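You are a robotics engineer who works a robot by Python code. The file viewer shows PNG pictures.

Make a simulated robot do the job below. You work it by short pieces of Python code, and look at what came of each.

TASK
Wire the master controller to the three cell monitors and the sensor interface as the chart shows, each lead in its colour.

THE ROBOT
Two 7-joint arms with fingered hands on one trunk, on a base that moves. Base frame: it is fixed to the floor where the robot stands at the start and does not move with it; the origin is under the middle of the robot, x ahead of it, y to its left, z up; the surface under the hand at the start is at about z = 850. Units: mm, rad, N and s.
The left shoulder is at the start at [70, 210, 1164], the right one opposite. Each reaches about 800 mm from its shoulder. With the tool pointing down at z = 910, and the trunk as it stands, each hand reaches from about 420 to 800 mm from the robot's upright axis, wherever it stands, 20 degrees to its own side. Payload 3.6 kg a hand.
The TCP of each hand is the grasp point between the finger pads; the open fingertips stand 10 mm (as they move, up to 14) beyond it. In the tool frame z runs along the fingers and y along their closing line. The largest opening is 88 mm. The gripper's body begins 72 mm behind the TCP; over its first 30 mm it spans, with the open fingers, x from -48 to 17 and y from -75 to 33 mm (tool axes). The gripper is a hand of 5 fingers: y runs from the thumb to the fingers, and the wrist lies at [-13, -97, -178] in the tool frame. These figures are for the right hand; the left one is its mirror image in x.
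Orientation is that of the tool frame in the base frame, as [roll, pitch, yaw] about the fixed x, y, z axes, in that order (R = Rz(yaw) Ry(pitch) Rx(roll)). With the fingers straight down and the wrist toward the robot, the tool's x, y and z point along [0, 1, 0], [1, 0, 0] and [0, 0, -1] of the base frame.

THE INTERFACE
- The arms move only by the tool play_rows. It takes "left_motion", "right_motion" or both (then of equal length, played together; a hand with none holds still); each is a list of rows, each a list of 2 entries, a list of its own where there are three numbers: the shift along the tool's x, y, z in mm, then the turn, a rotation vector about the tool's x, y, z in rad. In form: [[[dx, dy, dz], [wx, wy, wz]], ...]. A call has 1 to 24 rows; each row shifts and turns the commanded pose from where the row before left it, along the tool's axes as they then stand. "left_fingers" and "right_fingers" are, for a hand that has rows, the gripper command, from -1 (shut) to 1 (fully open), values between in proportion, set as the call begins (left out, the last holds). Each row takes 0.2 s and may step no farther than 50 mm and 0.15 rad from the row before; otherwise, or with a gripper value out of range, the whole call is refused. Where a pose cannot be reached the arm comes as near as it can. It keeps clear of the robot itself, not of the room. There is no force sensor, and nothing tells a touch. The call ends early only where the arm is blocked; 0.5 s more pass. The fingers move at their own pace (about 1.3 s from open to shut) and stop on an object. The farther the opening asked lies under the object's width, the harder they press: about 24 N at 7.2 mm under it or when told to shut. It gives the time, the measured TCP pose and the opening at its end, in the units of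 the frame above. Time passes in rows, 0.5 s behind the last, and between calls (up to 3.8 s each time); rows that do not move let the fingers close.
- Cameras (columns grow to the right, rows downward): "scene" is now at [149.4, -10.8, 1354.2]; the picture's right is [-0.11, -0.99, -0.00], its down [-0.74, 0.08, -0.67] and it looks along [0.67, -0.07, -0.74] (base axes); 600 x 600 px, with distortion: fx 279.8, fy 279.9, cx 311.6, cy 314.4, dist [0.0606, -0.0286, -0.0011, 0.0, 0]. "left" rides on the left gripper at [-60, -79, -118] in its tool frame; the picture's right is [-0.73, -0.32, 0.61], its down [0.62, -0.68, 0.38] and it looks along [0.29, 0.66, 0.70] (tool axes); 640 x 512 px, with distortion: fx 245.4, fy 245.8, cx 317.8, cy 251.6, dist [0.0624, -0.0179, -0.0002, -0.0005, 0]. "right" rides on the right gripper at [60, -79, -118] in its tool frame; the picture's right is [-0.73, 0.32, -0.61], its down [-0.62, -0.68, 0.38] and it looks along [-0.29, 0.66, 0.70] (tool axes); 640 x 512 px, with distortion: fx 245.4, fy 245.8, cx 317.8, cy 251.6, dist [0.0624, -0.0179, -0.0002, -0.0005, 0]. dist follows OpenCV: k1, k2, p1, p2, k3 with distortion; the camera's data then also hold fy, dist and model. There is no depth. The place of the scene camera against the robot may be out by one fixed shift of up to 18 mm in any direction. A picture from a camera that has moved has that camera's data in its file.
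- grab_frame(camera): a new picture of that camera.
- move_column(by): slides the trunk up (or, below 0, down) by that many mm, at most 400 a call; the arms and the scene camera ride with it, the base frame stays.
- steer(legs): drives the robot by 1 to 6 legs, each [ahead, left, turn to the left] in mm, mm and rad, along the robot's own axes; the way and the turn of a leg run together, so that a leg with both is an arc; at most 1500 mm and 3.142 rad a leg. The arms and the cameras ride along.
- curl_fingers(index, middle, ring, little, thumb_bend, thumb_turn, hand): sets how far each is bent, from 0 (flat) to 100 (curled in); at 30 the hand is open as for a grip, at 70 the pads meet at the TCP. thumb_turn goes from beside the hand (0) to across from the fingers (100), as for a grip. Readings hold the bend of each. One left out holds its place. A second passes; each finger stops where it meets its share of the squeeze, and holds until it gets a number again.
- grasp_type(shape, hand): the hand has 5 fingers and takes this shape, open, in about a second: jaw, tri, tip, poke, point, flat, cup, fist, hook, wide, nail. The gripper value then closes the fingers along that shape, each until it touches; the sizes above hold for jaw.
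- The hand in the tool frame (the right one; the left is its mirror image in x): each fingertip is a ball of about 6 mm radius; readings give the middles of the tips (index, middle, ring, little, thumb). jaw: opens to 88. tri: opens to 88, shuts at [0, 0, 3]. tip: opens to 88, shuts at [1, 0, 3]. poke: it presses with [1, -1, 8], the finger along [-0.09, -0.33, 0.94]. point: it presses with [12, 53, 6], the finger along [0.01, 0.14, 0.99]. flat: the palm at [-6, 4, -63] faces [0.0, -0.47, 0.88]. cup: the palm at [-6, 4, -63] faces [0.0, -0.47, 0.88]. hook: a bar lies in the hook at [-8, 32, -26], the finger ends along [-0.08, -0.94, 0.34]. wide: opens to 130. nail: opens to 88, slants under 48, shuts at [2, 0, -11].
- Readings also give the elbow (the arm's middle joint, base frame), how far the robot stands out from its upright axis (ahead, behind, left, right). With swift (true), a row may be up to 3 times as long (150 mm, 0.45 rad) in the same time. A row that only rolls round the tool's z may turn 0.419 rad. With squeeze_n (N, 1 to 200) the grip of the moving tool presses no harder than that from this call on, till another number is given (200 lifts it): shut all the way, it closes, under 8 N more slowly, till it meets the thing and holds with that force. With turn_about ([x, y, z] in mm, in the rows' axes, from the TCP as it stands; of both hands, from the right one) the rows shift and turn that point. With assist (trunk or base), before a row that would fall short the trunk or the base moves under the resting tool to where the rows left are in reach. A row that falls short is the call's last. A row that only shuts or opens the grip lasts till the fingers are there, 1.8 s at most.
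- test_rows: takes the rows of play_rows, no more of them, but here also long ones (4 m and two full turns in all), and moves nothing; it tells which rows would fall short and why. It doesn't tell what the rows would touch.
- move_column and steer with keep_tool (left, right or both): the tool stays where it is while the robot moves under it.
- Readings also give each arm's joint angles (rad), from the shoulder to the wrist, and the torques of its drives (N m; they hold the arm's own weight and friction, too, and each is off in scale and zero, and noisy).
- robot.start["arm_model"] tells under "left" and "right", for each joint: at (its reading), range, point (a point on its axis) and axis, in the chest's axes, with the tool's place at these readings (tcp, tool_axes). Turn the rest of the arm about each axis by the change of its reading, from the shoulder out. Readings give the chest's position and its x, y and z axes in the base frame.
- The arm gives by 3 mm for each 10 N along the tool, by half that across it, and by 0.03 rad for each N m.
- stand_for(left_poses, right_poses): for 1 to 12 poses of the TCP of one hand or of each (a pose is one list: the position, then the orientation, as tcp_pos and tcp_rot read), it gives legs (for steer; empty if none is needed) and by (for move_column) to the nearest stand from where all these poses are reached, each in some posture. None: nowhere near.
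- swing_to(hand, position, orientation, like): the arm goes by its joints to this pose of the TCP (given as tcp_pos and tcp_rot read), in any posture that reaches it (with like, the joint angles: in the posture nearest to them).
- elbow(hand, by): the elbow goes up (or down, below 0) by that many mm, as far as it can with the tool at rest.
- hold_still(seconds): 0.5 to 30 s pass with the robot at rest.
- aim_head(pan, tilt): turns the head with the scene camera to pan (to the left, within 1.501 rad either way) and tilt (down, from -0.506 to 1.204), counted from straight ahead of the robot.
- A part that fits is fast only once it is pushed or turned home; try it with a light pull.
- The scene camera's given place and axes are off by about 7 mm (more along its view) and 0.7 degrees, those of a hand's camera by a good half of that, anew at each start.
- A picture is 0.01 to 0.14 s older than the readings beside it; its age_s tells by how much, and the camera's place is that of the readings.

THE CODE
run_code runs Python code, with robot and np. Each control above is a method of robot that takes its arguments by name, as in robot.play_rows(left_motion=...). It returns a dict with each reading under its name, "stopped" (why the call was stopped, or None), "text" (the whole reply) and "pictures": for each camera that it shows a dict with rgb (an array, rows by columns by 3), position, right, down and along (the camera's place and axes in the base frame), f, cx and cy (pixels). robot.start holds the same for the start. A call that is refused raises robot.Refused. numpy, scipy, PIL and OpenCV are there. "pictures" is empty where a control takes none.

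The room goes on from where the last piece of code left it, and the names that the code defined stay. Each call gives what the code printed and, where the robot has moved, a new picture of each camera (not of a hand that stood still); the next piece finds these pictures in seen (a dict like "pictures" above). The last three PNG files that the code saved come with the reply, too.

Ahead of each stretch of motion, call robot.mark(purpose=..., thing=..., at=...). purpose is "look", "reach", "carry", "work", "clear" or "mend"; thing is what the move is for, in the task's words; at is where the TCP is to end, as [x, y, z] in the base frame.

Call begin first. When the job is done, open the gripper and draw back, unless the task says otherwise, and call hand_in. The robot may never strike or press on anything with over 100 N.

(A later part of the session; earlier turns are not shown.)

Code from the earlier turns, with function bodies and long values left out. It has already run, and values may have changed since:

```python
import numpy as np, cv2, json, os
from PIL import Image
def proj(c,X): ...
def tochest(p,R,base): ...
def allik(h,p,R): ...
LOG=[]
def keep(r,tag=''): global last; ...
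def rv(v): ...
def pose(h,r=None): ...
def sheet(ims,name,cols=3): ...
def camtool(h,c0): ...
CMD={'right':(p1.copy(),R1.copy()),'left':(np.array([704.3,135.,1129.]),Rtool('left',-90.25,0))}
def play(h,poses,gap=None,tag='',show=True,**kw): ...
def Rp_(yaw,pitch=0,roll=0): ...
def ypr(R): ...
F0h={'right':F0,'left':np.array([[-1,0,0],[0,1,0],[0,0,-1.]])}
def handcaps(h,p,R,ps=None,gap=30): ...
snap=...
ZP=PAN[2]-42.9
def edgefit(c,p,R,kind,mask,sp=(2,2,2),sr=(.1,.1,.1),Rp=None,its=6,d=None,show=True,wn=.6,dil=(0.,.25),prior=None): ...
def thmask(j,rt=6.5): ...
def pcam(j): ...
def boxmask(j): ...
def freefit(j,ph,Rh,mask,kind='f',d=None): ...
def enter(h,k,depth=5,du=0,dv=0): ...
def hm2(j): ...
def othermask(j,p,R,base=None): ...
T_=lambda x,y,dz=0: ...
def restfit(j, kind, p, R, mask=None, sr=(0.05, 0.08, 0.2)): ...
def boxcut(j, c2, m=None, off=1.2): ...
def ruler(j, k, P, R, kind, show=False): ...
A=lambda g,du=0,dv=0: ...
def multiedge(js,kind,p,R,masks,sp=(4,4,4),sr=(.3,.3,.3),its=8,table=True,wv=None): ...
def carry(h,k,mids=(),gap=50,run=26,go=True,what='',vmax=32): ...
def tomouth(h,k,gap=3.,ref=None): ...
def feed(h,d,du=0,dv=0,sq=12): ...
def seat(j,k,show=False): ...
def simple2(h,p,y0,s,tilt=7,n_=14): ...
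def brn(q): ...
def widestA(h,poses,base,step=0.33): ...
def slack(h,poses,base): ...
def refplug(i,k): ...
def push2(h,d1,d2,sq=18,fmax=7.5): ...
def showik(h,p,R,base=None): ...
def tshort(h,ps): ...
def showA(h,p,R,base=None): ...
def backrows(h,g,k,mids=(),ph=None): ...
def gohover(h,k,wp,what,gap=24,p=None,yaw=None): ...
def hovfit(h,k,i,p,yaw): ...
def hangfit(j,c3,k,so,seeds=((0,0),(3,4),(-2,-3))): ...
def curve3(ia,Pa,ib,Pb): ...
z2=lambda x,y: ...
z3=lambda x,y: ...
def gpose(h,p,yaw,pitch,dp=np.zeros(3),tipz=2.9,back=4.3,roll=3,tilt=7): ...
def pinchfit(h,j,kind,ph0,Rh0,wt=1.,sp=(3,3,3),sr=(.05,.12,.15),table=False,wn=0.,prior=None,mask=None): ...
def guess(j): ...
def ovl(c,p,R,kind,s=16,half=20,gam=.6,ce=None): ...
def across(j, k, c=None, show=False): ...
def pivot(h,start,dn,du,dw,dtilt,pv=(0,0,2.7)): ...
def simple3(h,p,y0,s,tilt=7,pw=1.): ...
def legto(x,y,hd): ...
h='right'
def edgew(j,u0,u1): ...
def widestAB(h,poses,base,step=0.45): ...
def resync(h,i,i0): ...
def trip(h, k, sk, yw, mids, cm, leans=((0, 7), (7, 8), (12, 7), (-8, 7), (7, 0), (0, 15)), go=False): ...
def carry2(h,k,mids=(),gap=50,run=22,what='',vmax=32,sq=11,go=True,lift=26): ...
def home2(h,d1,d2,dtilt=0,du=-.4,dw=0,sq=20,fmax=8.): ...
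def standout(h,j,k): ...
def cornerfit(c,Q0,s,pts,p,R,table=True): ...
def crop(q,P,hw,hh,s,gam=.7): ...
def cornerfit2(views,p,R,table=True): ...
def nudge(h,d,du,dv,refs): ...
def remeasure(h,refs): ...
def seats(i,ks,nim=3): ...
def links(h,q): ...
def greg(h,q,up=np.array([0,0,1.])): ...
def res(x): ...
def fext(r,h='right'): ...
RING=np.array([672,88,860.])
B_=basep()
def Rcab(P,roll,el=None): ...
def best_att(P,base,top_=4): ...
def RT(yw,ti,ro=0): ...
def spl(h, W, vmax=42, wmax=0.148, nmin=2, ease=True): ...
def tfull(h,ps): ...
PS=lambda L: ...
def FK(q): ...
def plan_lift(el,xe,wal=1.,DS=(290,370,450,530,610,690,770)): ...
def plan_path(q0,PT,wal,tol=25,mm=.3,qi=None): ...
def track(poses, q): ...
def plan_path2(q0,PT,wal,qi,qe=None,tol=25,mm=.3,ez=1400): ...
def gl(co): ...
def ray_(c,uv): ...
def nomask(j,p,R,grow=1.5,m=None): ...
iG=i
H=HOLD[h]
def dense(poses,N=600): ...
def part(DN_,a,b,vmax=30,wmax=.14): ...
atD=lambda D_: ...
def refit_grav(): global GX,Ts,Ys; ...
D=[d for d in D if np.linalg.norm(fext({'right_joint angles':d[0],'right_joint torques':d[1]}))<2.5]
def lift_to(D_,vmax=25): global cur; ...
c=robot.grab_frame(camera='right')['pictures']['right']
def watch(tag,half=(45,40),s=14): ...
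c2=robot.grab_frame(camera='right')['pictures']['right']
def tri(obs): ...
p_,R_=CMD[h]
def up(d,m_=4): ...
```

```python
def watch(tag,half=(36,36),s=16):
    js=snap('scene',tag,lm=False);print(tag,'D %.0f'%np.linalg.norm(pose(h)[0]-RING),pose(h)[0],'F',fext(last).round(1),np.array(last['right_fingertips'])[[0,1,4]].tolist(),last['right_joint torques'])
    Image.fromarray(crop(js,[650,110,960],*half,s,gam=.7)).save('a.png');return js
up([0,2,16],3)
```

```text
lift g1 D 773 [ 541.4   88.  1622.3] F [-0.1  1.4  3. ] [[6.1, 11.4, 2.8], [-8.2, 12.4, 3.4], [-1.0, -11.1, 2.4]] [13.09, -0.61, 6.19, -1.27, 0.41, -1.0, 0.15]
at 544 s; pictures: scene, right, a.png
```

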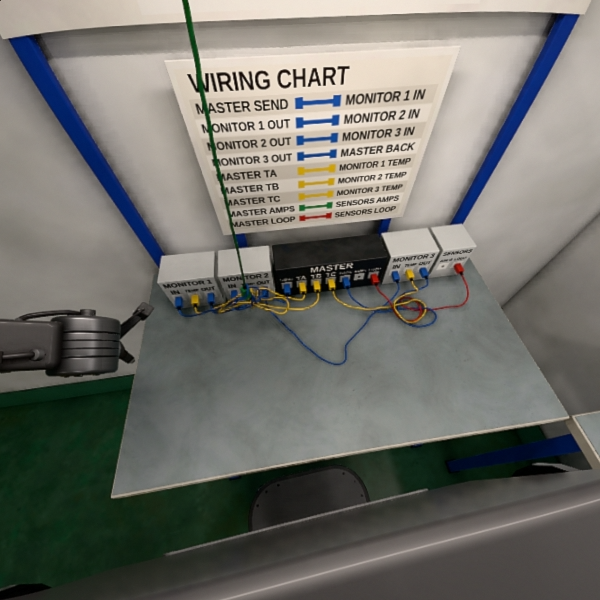

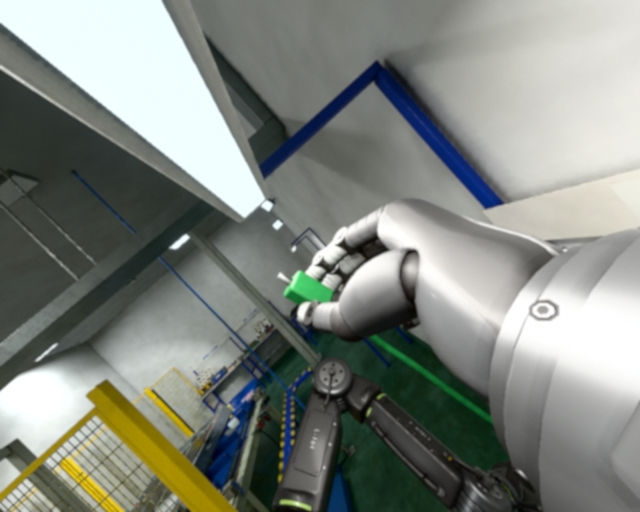

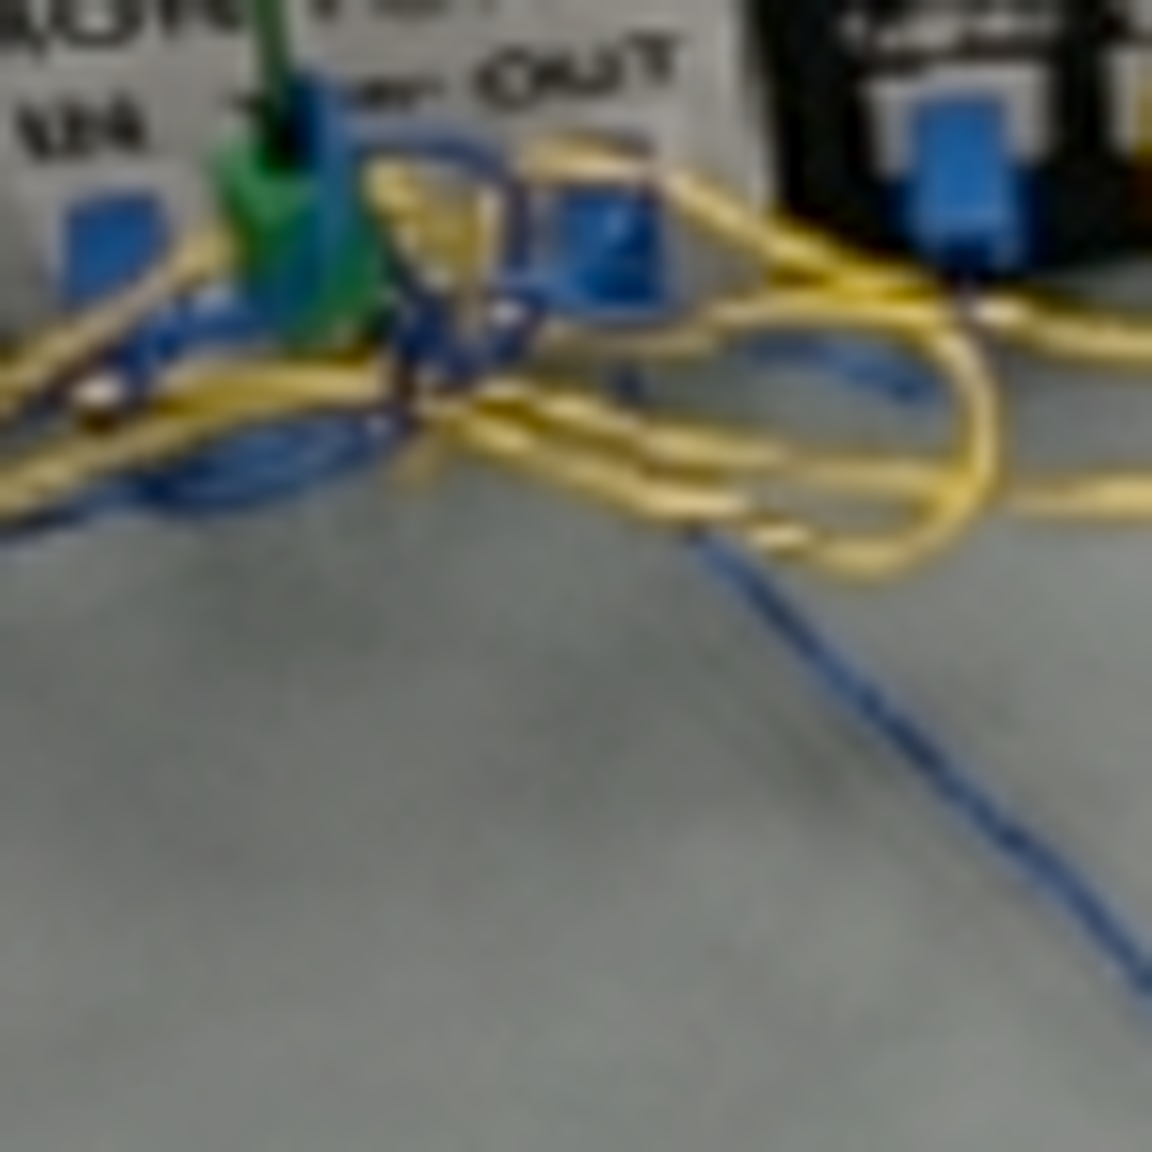

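```python
js=watch('wait g1');print(LOG[js]['r']['clock'],fext(LOG[js]['r']))
cl=robot.grab_frame(camera='left')['pictures']['left'];print(proj(cl,np.array([660,120,990.])),pose('left'),last['left_joint angles'])
```

```text
wait g1 D 773 [ 541.4   88.  1622.3] F [-0.1  1.4  3. ] [[6.1, 11.4, 2.8], [-8.2, 12.4, 3.4], [-1.0, -11.1, 2.4]] [13.09, -0.61, 6.19, -1.27, 0.41, -1.0, 0.15]
543.9 [-0.08  1.41  2.96]
[[-1.32e+11 -1.56e+10]] (array([ 584.6,  380.7, 1003.3]), array([[-0.81,  0.58,  0.08],
       [ 0.57,  0.82, -0.05],
       [-0.09,  0.  , -1.  ]])) [1.92, 0.897, -2.553, 2.248, 0.733, -1.347, 2.581]
at 549 s; pictures: a.png
```

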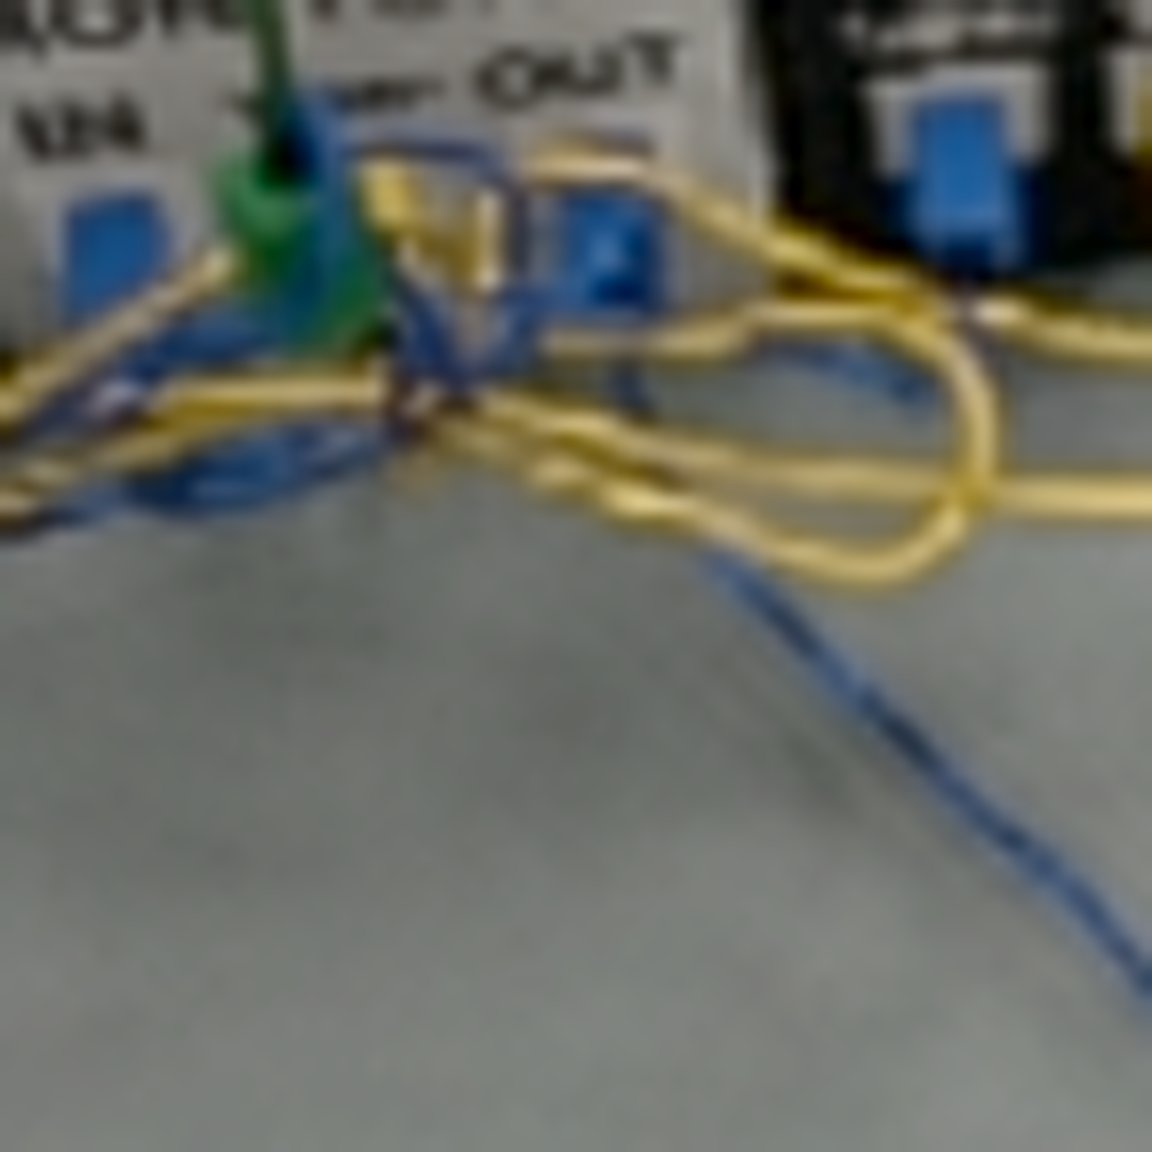

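```python
i=snap(h,'wait g1',lm=False,free=False);print(LOG[i]['r']['clock'],fext(LOG[i]['r']).round(1),np.array(LOG[i]['r']['right_fingertips'])[[0,1,4]].tolist())
ce=H['table'][0]+[4,0,0]
sheet([ovl(camtool(h,cc),*H['table'],'p',s=10,half=32,ce=ce) for cc in (LOG[iG]['c'],c2,LOG[i]['c'])],'b.png')
```

```text
543.9 [-0.1  1.4  3. ] [[6.1, 11.4, 2.8], [-8.2, 12.4, 3.4], [-1.0, -11.1, 2.4]]
at 553 s; pictures: b.png
```

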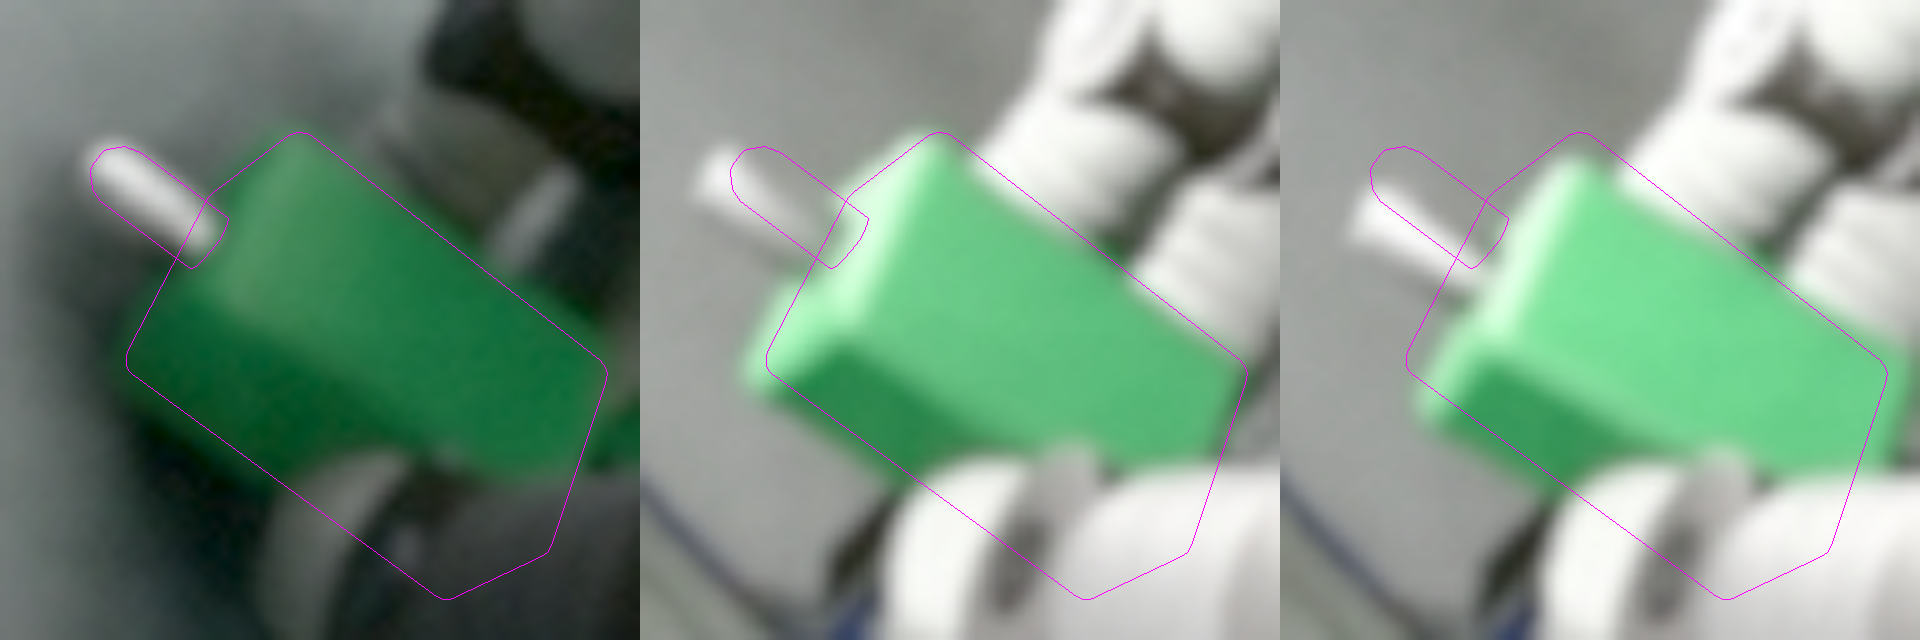

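```python
robot.mark(purpose='mend',thing='green lead caught in a loop of the blue lead',at=[541,88,1627])
p_,R_=CMD[h];d_=np.array([-.17,-.04,.98]);ps=[(p_+d_*x,R_) for x in (-18,-38,-43,5)]
r=play(h,ps,gap=0,squeeze_n=20,tag='tug g1',show=False);watch('tug g1')
```

```text
tug g1 D 778 [ 540.5   86.7 1626.4] F [-0.3  0.3  2.7] [[7.4, 11.5, 2.5], [-9.3, 12.1, 3.3], [-1.1, -11.1, 2.8]] [13.24, -0.16, 6.21, -1.27, 0.46, -0.99, 0.11]
at 554 s; pictures: scene, right, a.png
```

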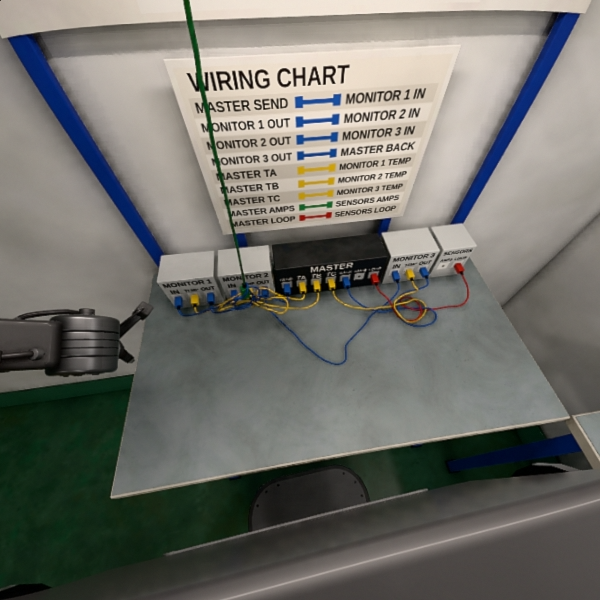

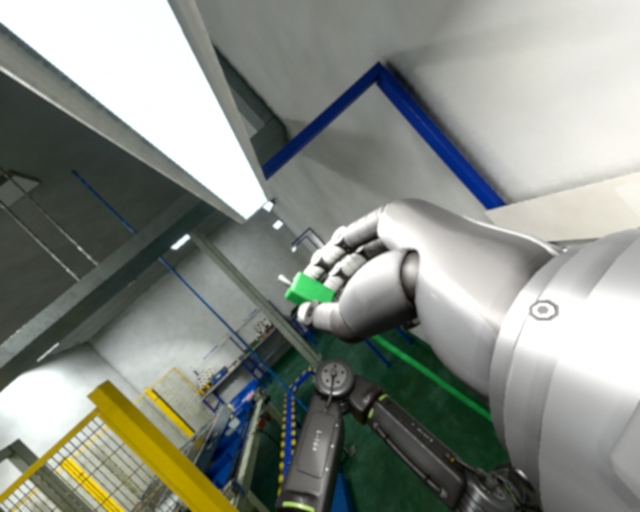

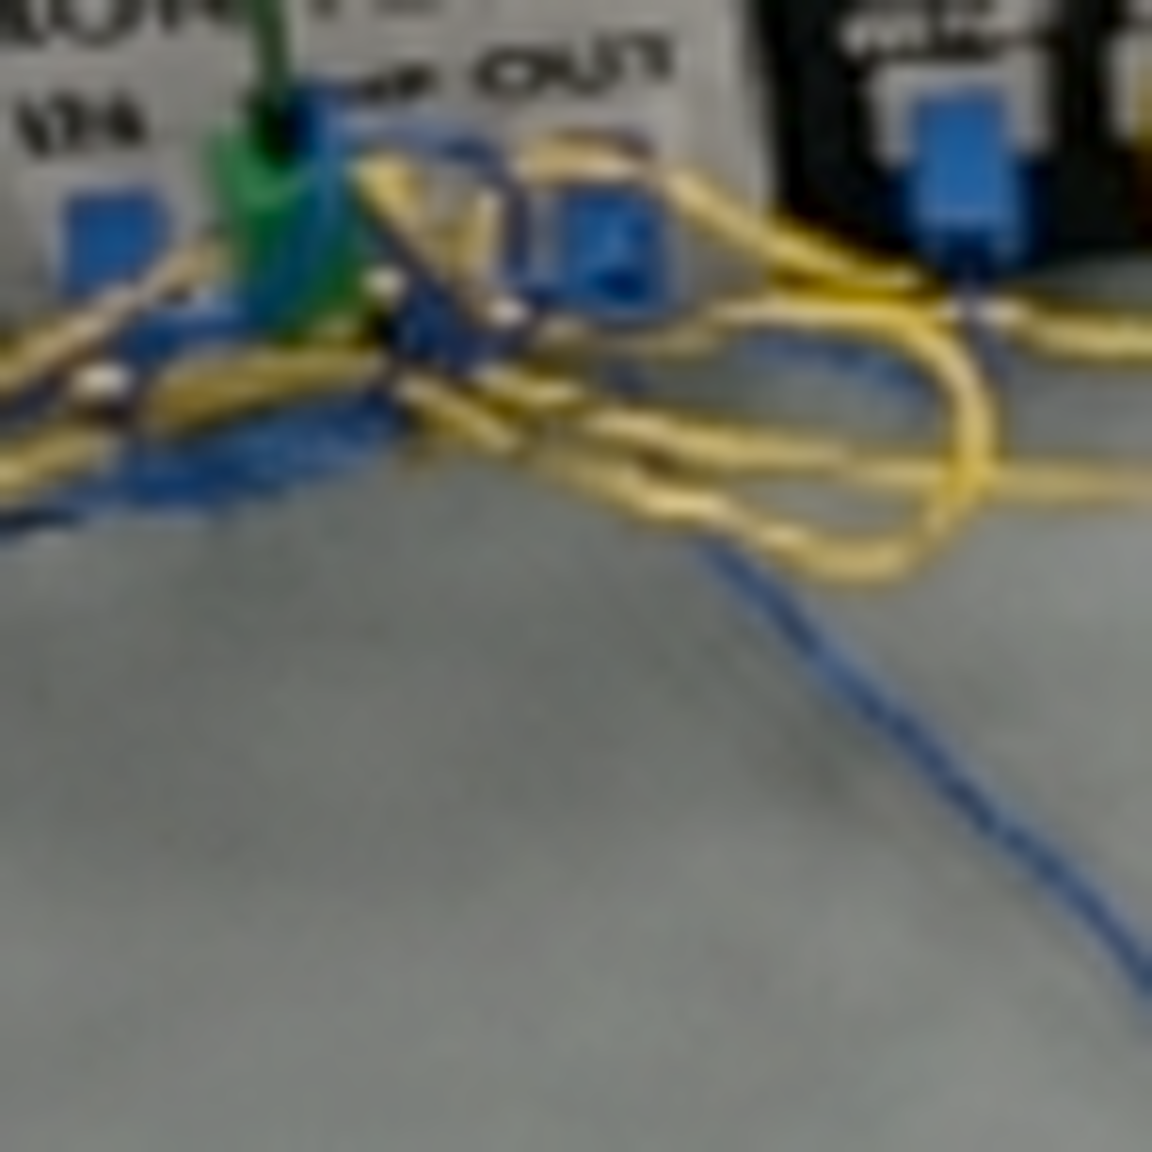

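```python
up([-3,-1,20],3)
```

```text
lift g1 D 799 [ 537.1   86.  1647.4] F [-0.8 -0.3  3.8] [[6.2, 10.6, 3.1], [-7.8, 11.4, 2.8], [-2.7, -13.1, 1.8]] [13.6, -0.16, 6.77, -1.53, 0.56, -1.15, 0.17]
at 559 s; pictures: scene, right, a.png
```

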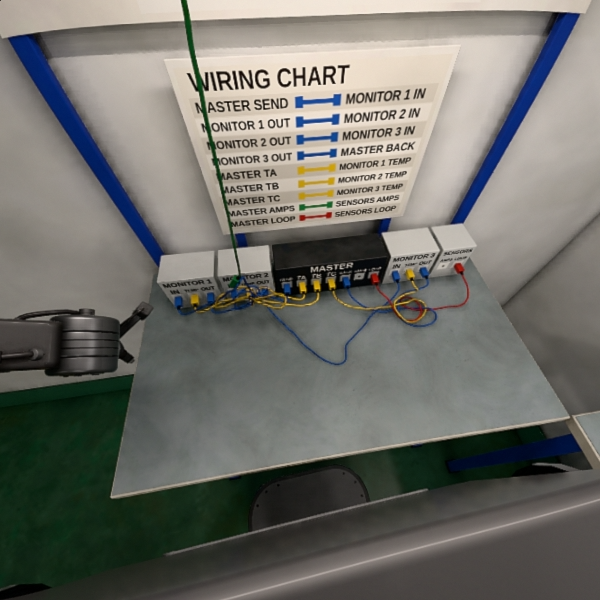

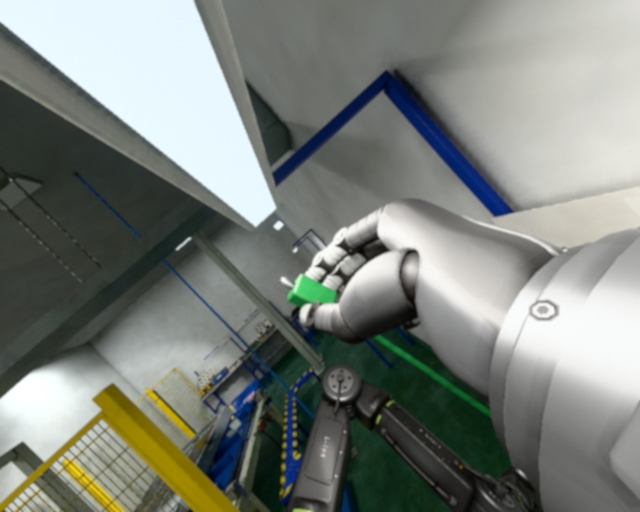

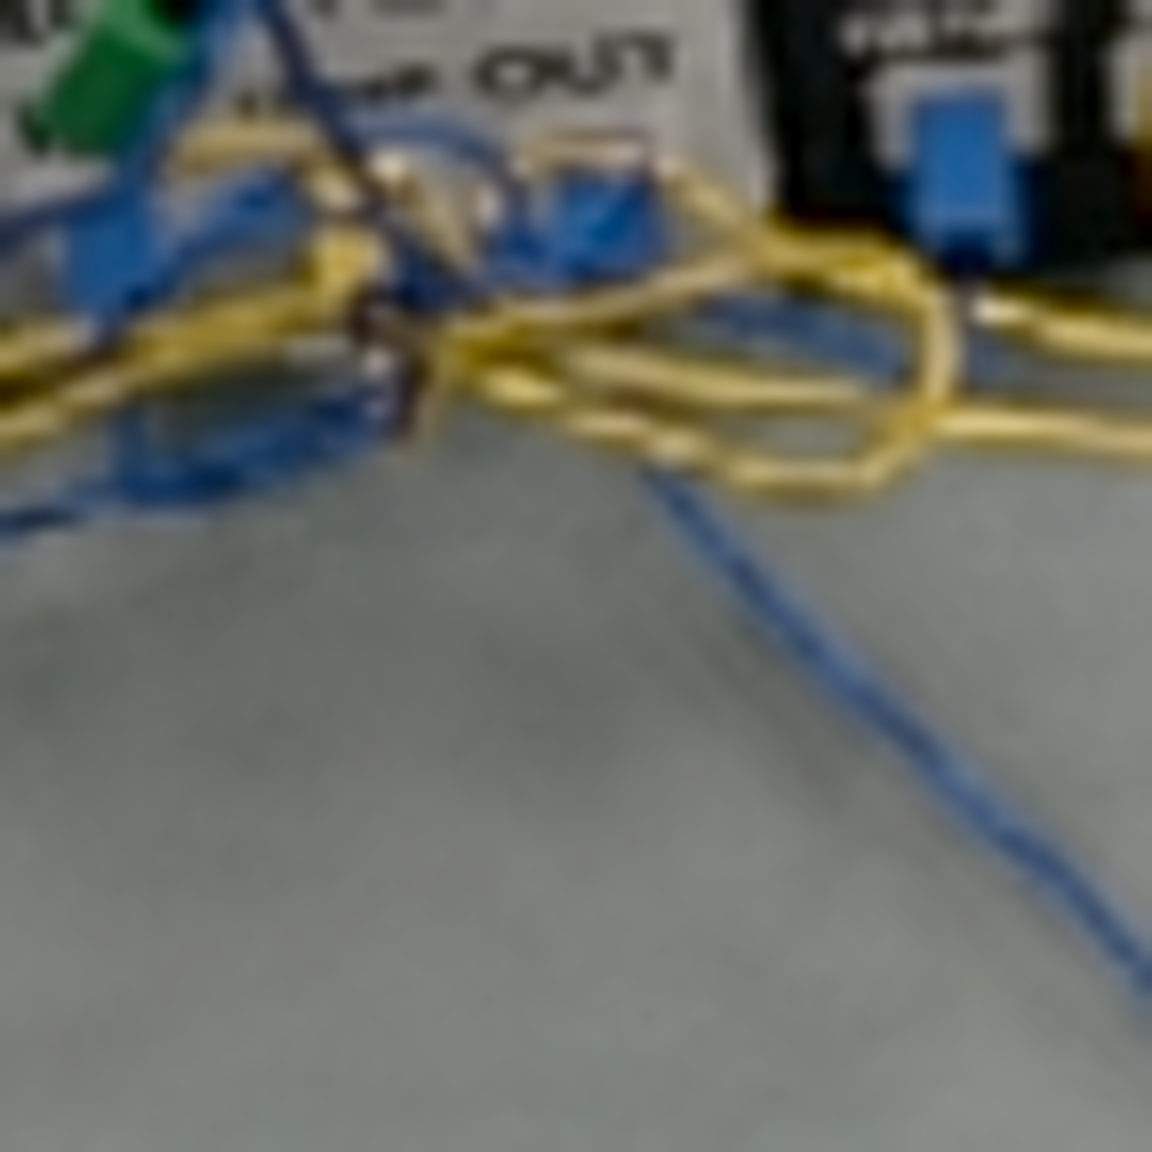

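```python
def watch(tag,half=(30,30),s=20,P=(655,140,1000)):
    js=snap('scene',tag,lm=False);print(tag,pose(h)[0],'F',fext(last).round(1),np.array(last['right_fingertips'])[[0,1,4]].tolist())
    Image.fromarray(crop(js,P,*half,s,gam=.7)).save('a.png');return js
js=watch('look g2')
```

```text
look g2 [ 537.1   86.  1647.4] F [-0.8 -0.3  3.8] [[6.2, 10.6, 3.1], [-7.8, 11.4, 2.8], [-2.7, -13.1, 1.8]]
at 563 s; pictures: a.png
```

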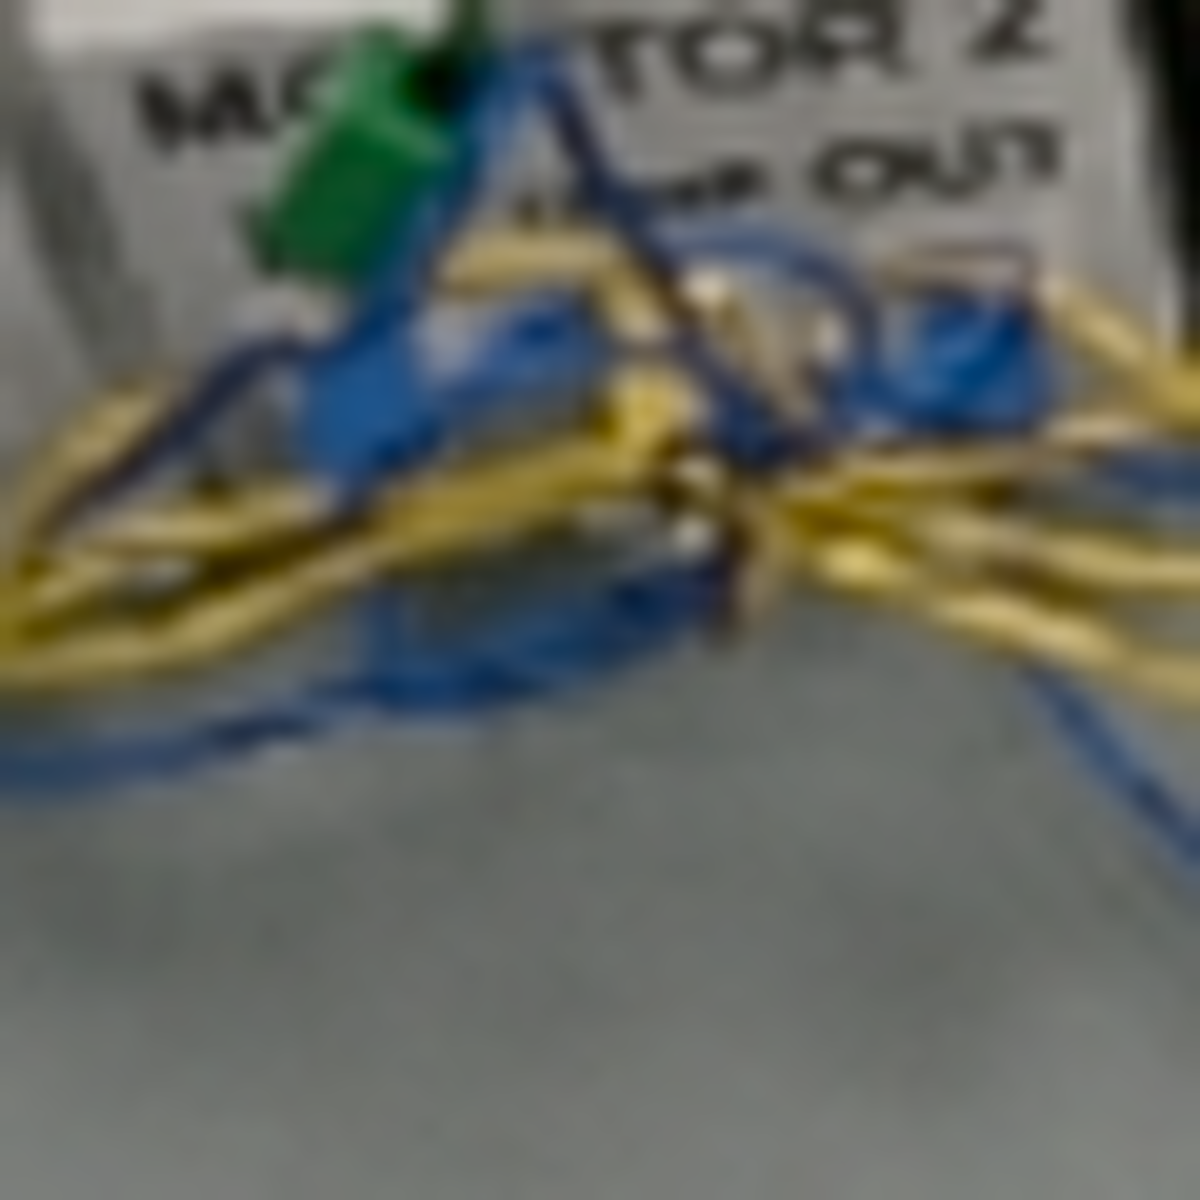

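```python
def watch(tag,half=(34,34),s=17,P=(650,140,1030)):
    js=snap('scene',tag,lm=False);print(tag,pose(h)[0],'F',fext(last).round(1),np.array(last['right_fingertips'])[[0,1,4]].tolist(),last['right_joint torques'])
    Image.fromarray(crop(js,P,*half,s,gam=.7)).save('a.png');return js
up([-4,-4,13],2)
```

```text
lift g1 [ 533.1   83.5 1660.8] F [-0.2  0.7  1. ] [[6.2, 10.6, 3.1], [-7.8, 11.4, 2.8], [-1.2, -11.8, 1.8]] [12.23, -0.87, 5.52, -1.33, 0.26, -0.71, 0.09]
at 568 s; pictures: scene, right, a.png
```

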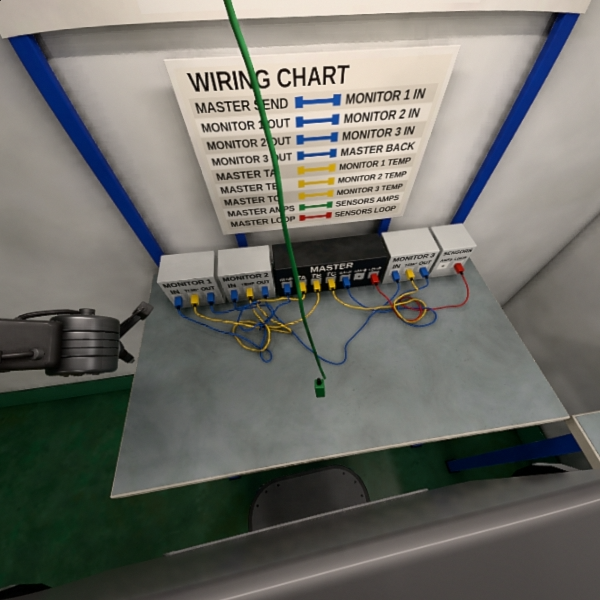

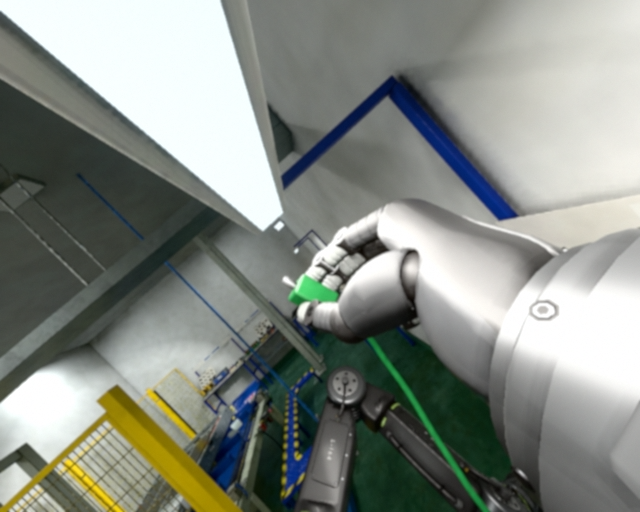

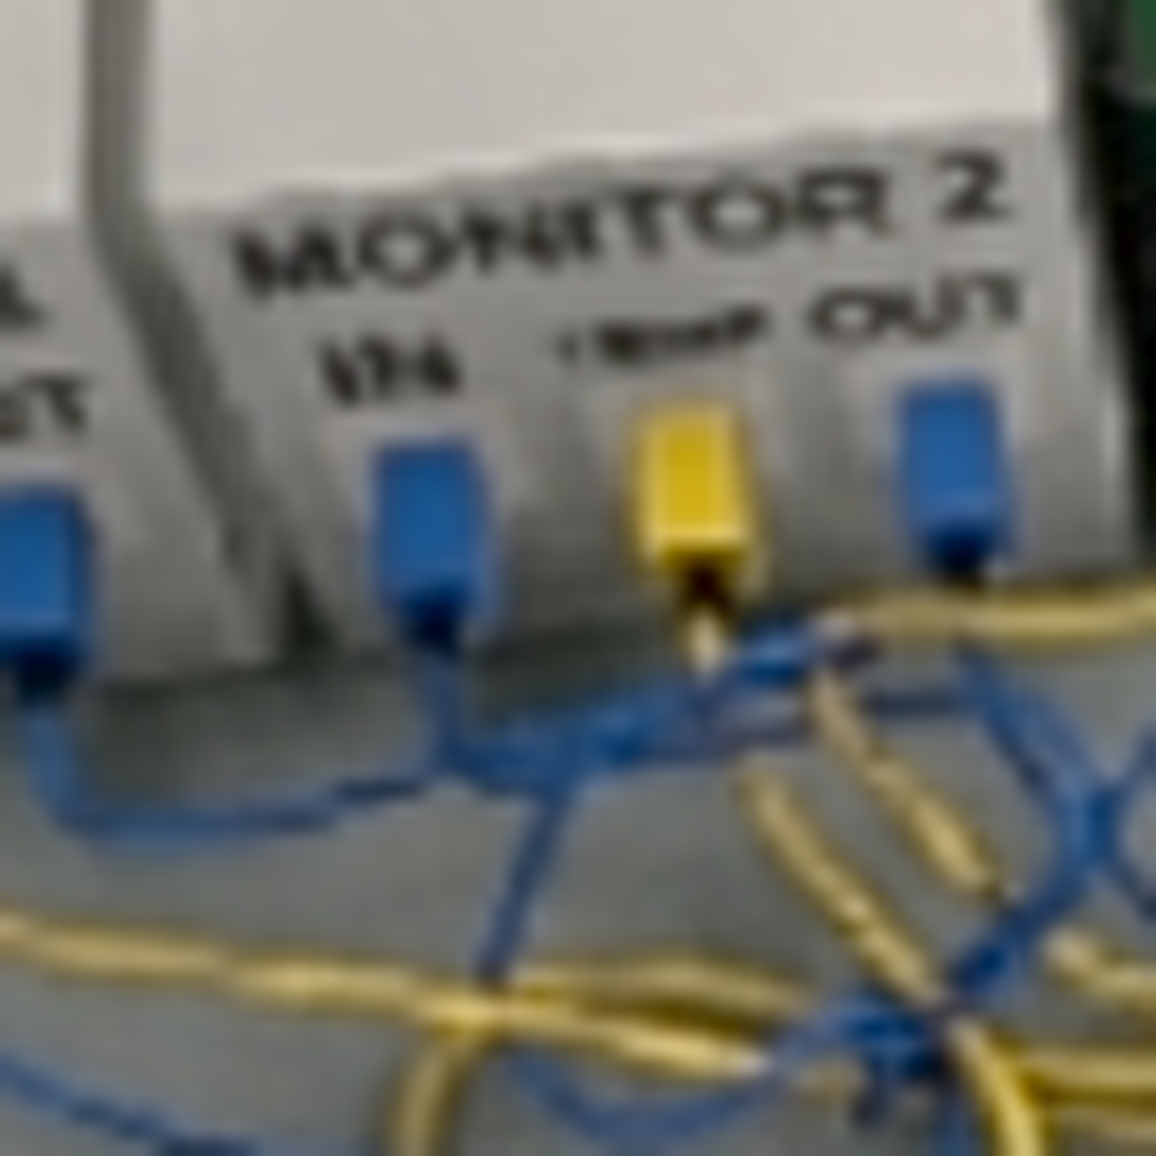

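```python
r_=last;D.append((np.array(r_['right_joint angles']),np.array(r_['right_joint torques']),'new','right'));refit_grav()
i=snap(h,'free g1',lm=False,free=False);ct=camtool(h,LOG[i]['c']);ims=[]
for dy,dp_ in ((0,0),(6,0),(3,-8),(8,6)):
    p,R,I=edgefit(ct,H['table'][0]+[-4,-1,0],H['table'][1]@Rp_(dy,dp_),'p',thmask(i),sp=(3,.8,2),sr=(.05,.15,.1),dil=(.4,.15),its=9);ims.append(I['im'])
    print(p,ypr(F0h[h].T@R),'rms %.2f'%I['rms'],'tip',p+R[:,0]*23,np.round((np.array(last['right_fingertips'])[[0,1,4]]-p)@R,1).tolist())
sheet(ims[:3],'a.png')
js=snap('scene','free g1',lm=False);Image.fromarray(crop(js,[533,83,1040],110,80,5,gam=.8)).save('b.png')
```

```text
[-0.8   1.46  4.99] [  1.06 -13.14   3.36] rms 0.26 tip [21.59  1.05 10.22] [[6.2, -9.0, 3.9], [-7.5, -9.8, 1.1], [-0.9, 13.4, 2.3]]
[-0.79  1.42  4.89] [  2.57 -10.73   3.03] rms 0.26 tip [21.78  0.41  9.18] [[6.1, -9.3, 3.5], [-7.7, -9.6, 1.2], [-0.4, 13.4, 2.4]]
[-0.81  1.51  5.03] [  1.03 -13.43   3.2 ] rms 0.26 tip [21.56  1.11 10.37] [[6.2, -9.0, 4.0], [-7.5, -9.7, 1.0], [-0.9, 13.5, 2.4]]
[-0.79  1.39  4.85] [ 3.21 -9.58  2.98] rms 0.27 tip [21.85  0.12  8.67] [[6.1, -9.4, 3.3], [-7.8, -9.5, 1.3], [-0.2, 13.3, 2.4]]
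at 574 s; pictures: a.png, b.png
```

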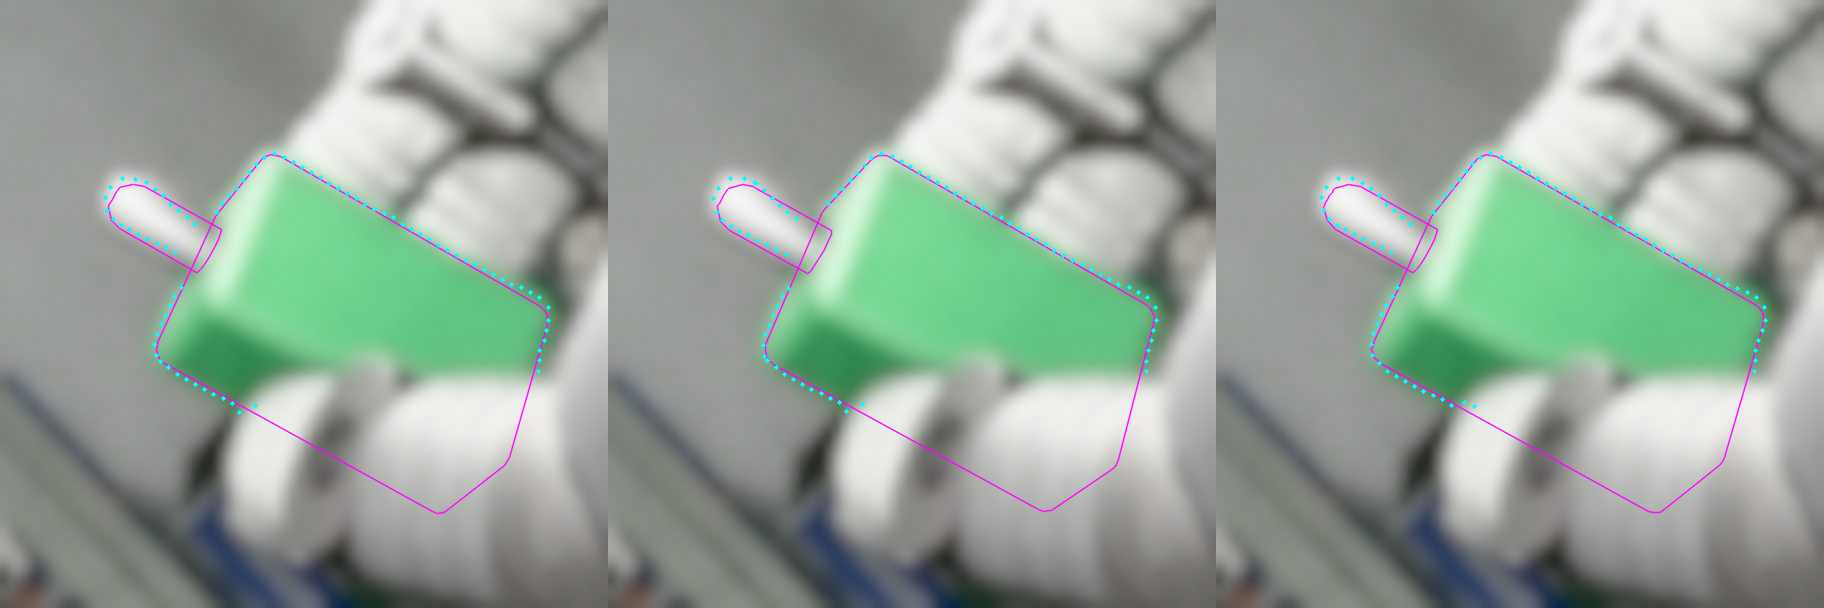

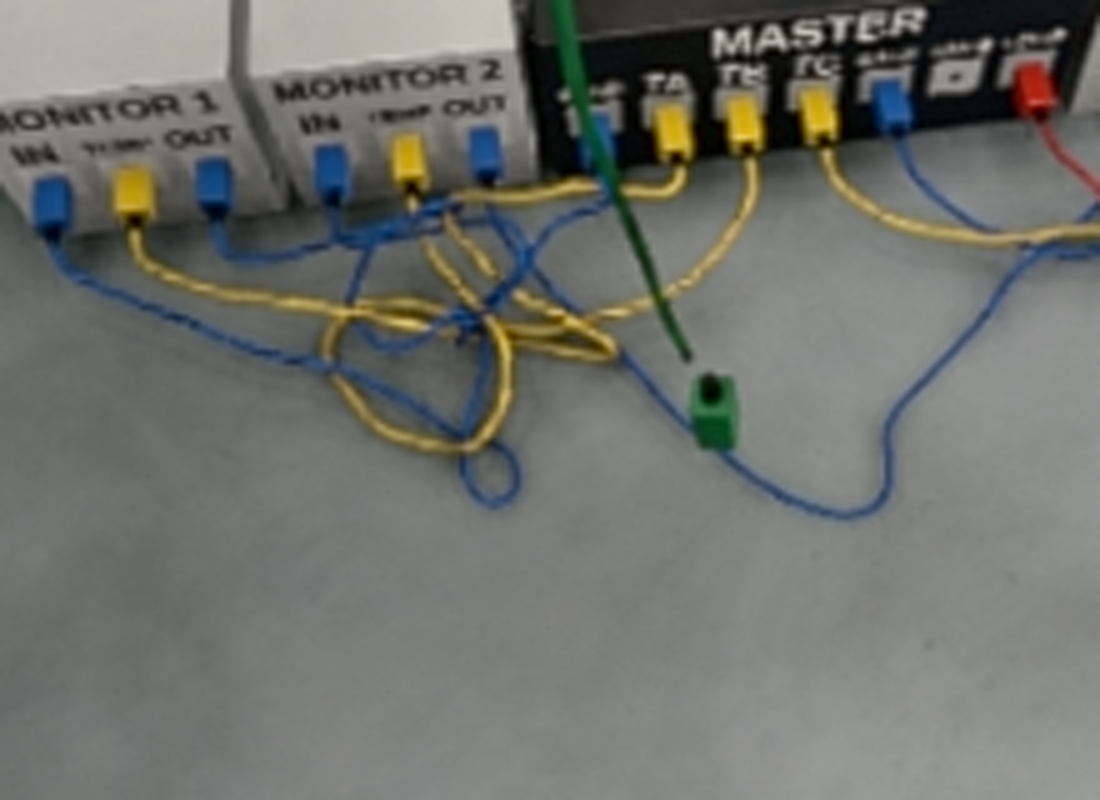

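```python
ph=np.array([-.8,1.0,4.6]);Rh=F0h[h]@Rp_(2.5,-11.5)@rv([np.radians(3),0,0]);print(ypr(F0h[h].T@Rh))
def tool_of(P,yaw,pitch=0):
    R=Rp_(yaw,pitch)@Rh.T;return np.array(P,float)-R@ph,R
for P in ((560,-410),(580,-420),(540,-400)):
    o_=[]
    for yw in (-45,-30,-15,0,15):
        p,R=tool_of((*P,ZP),yw);Q,E,mg,rs=allik(h,*tochest(p,R,B_));v=np.where((Q[:,5]>0)&(Q[:,2]<0)&(Q[:,0]>0),mg.min(1),-9);o_.append((yw,round(float(v.max()),2)))
    print(P,o_)
SD=tool_of((570,-415,ZP+25),-15);Q,E,mg,rs=allik(h,*tochest(*SD,B_));v=np.where((Q[:,5]>0)&(Q[:,2]<0)&(Q[:,0]>0),mg.min(1)-.1*np.abs(Q[:,2]+2),-9);qe=Q[v.argmax()];print(qe.round(2))
qn=np.array(last['right_joint angles']);print(qn)
PD=np.array([(515,70,1570),(495,45,1485),(485,-50,1390),(485,-170,1260),(495,-280,1130),(520,-370,990)],float)
LD,QD=plan_path2(qn,PD,[.5,.4,.1,0,0,0],[qn+(qe-qn)*t for t in np.linspace(0,1,8)[1:-1]],qe=qe,tol=15)
DOWN=dense([CMD[h]]+LD+[SD]);full=part(DOWN,0,599,vmax=40,wmax=.14);print(len(full),tshort(h,full[1::2]+[full[-1],tool_of((570,-415,ZP),-15)]+PS([(655,-385,910,355,8,0),(745,-389,904,355,8,-3)])))
js=snap('scene','free g1',lm=False);Image.fromarray(crop(js,[533,83,1040],110,80,5,gam=.8)).save('b.png')
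```

```text
[  2.5 -11.5   3. ]
(560, -410) [(-45, 0.14), (-30, 0.18), (-15, 0.19), (0, 0.26), (15, 0.12)]
(580, -420) [(-45, 0.15), (-30, 0.18), (-15, 0.24), (0, 0.29), (15, 0.18)]
(540, -400) [(-45, 0.13), (-30, 0.14), (-15, 0.17), (0, 0.23), (15, 0.08)]
[ 1.47  1.05 -2.39  1.59 -2.25  1.23 -0.23]
[ 1.83  0.68 -0.95  1.68 -0.49  0.59 -2.24]
   [ 515.   71. 1570.] D 727 el 77 mis 13 [1.81, 0.86, -1.08, 1.88, -0.45, 0.7, -2.1] elbow [ 437. -338. 1386.] x [ 0.1 -0.   1. ] z [-0.6  0.8  0. ]
   [ 494.   41. 1485.] D 651 el 74 mis 36 [1.79, 1.06, -1.2, 2.06, -0.42, 0.81, -1.95] elbow [ 392. -378. 1370.] x [0.3 0.2 0.9] z [-0.6  0.8  0. ]
   [ 486.  -50. 1390.] D 578 el 66 mis 67 [1.75, 1.46, -1.33, 2.22, -0.45, 1.0, -1.77] elbow [ 284. -425. 1339.] x [0.6 0.3 0.7] z [-0.4  0.9  0.1]
   [ 490. -169. 1260.] D 509 el 52 mis 98 [1.63, 1.87, -1.55, 2.23, -0.66, 1.13, -1.52] elbow [ 163. -424. 1318.] x [ 1.  -0.   0.3] z [0. 1. 0.]
   [ 497. -279. 1130.] D 488 el 34 mis 97 [1.59, 1.97, -1.75, 2.11, -1.08, 1.12, -1.15] elbow [ 134. -417. 1314.] x [ 0.9 -0.4  0. ] z [ 0.4  0.9 -0.3]
   [ 521. -369.  990.] D 499 el 15 mis 78 [1.57, 1.66, -2.0, 1.87, -1.64, 1.12, -0.71] elbow [ 224. -431. 1309.] x [ 0.8 -0.6 -0. ] z [ 0.4  0.5 -0.8]
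29 OK
at 578 s; pictures: scene, b.png
```

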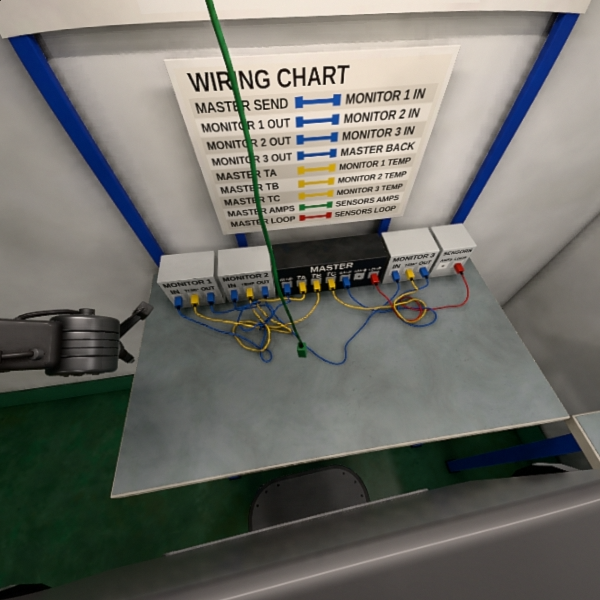

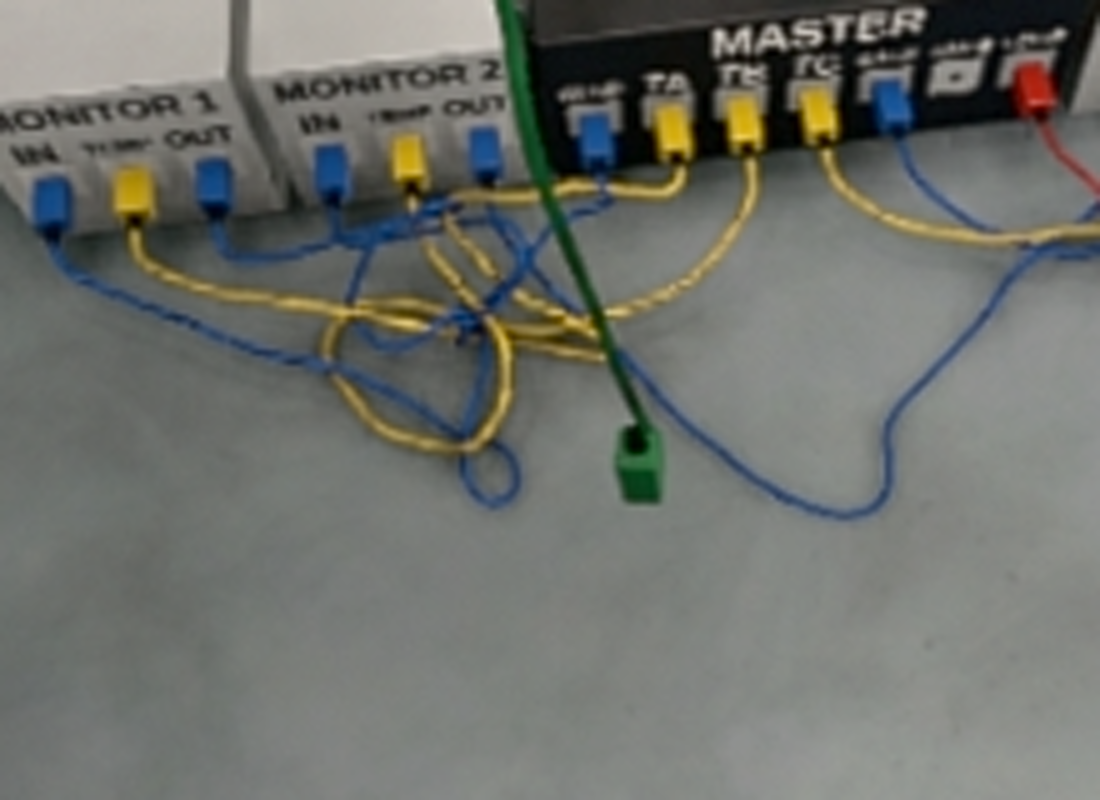

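```python
ims=[]
jj=[q for q,e in enumerate(LOG) if e['tag']=='free g1' and e['cam']=='scene']+[snap('scene','free g1',lm=False)]
for q in jj:
    a=LOG[q]['c']['rgb'].astype(int);m_=((a[...,1]-np.maximum(a[...,0],a[...,2]))>25).astype(np.uint8);m_[:300]=0;m_=cv2.erode(m_,np.ones((4,4),np.uint8));ys,xs=np.nonzero(m_);cx,cy=int(xs.mean()),int(ys.mean())
    c=pcam(q);dr=ray_(c,(cx,cy));P=c['position']+dr*(1050-c['position'][2])/dr[2];print(q,cx,cy,P.round())
    ims.append(cv2.resize((255*(a[cy-16:cy+16,cx-14:cx+14]/255.)**.6).astype(np.uint8),None,fx=18,fy=18,interpolation=cv2.INTER_CUBIC))
sheet(ims,'a.png')
```

```text
286 311 344 [ 516.   34. 1050.]
287 296 355 [ 500.   63. 1050.]
288 275 345 [ 526.   97. 1050.]
at 582 s; pictures: a.png
```

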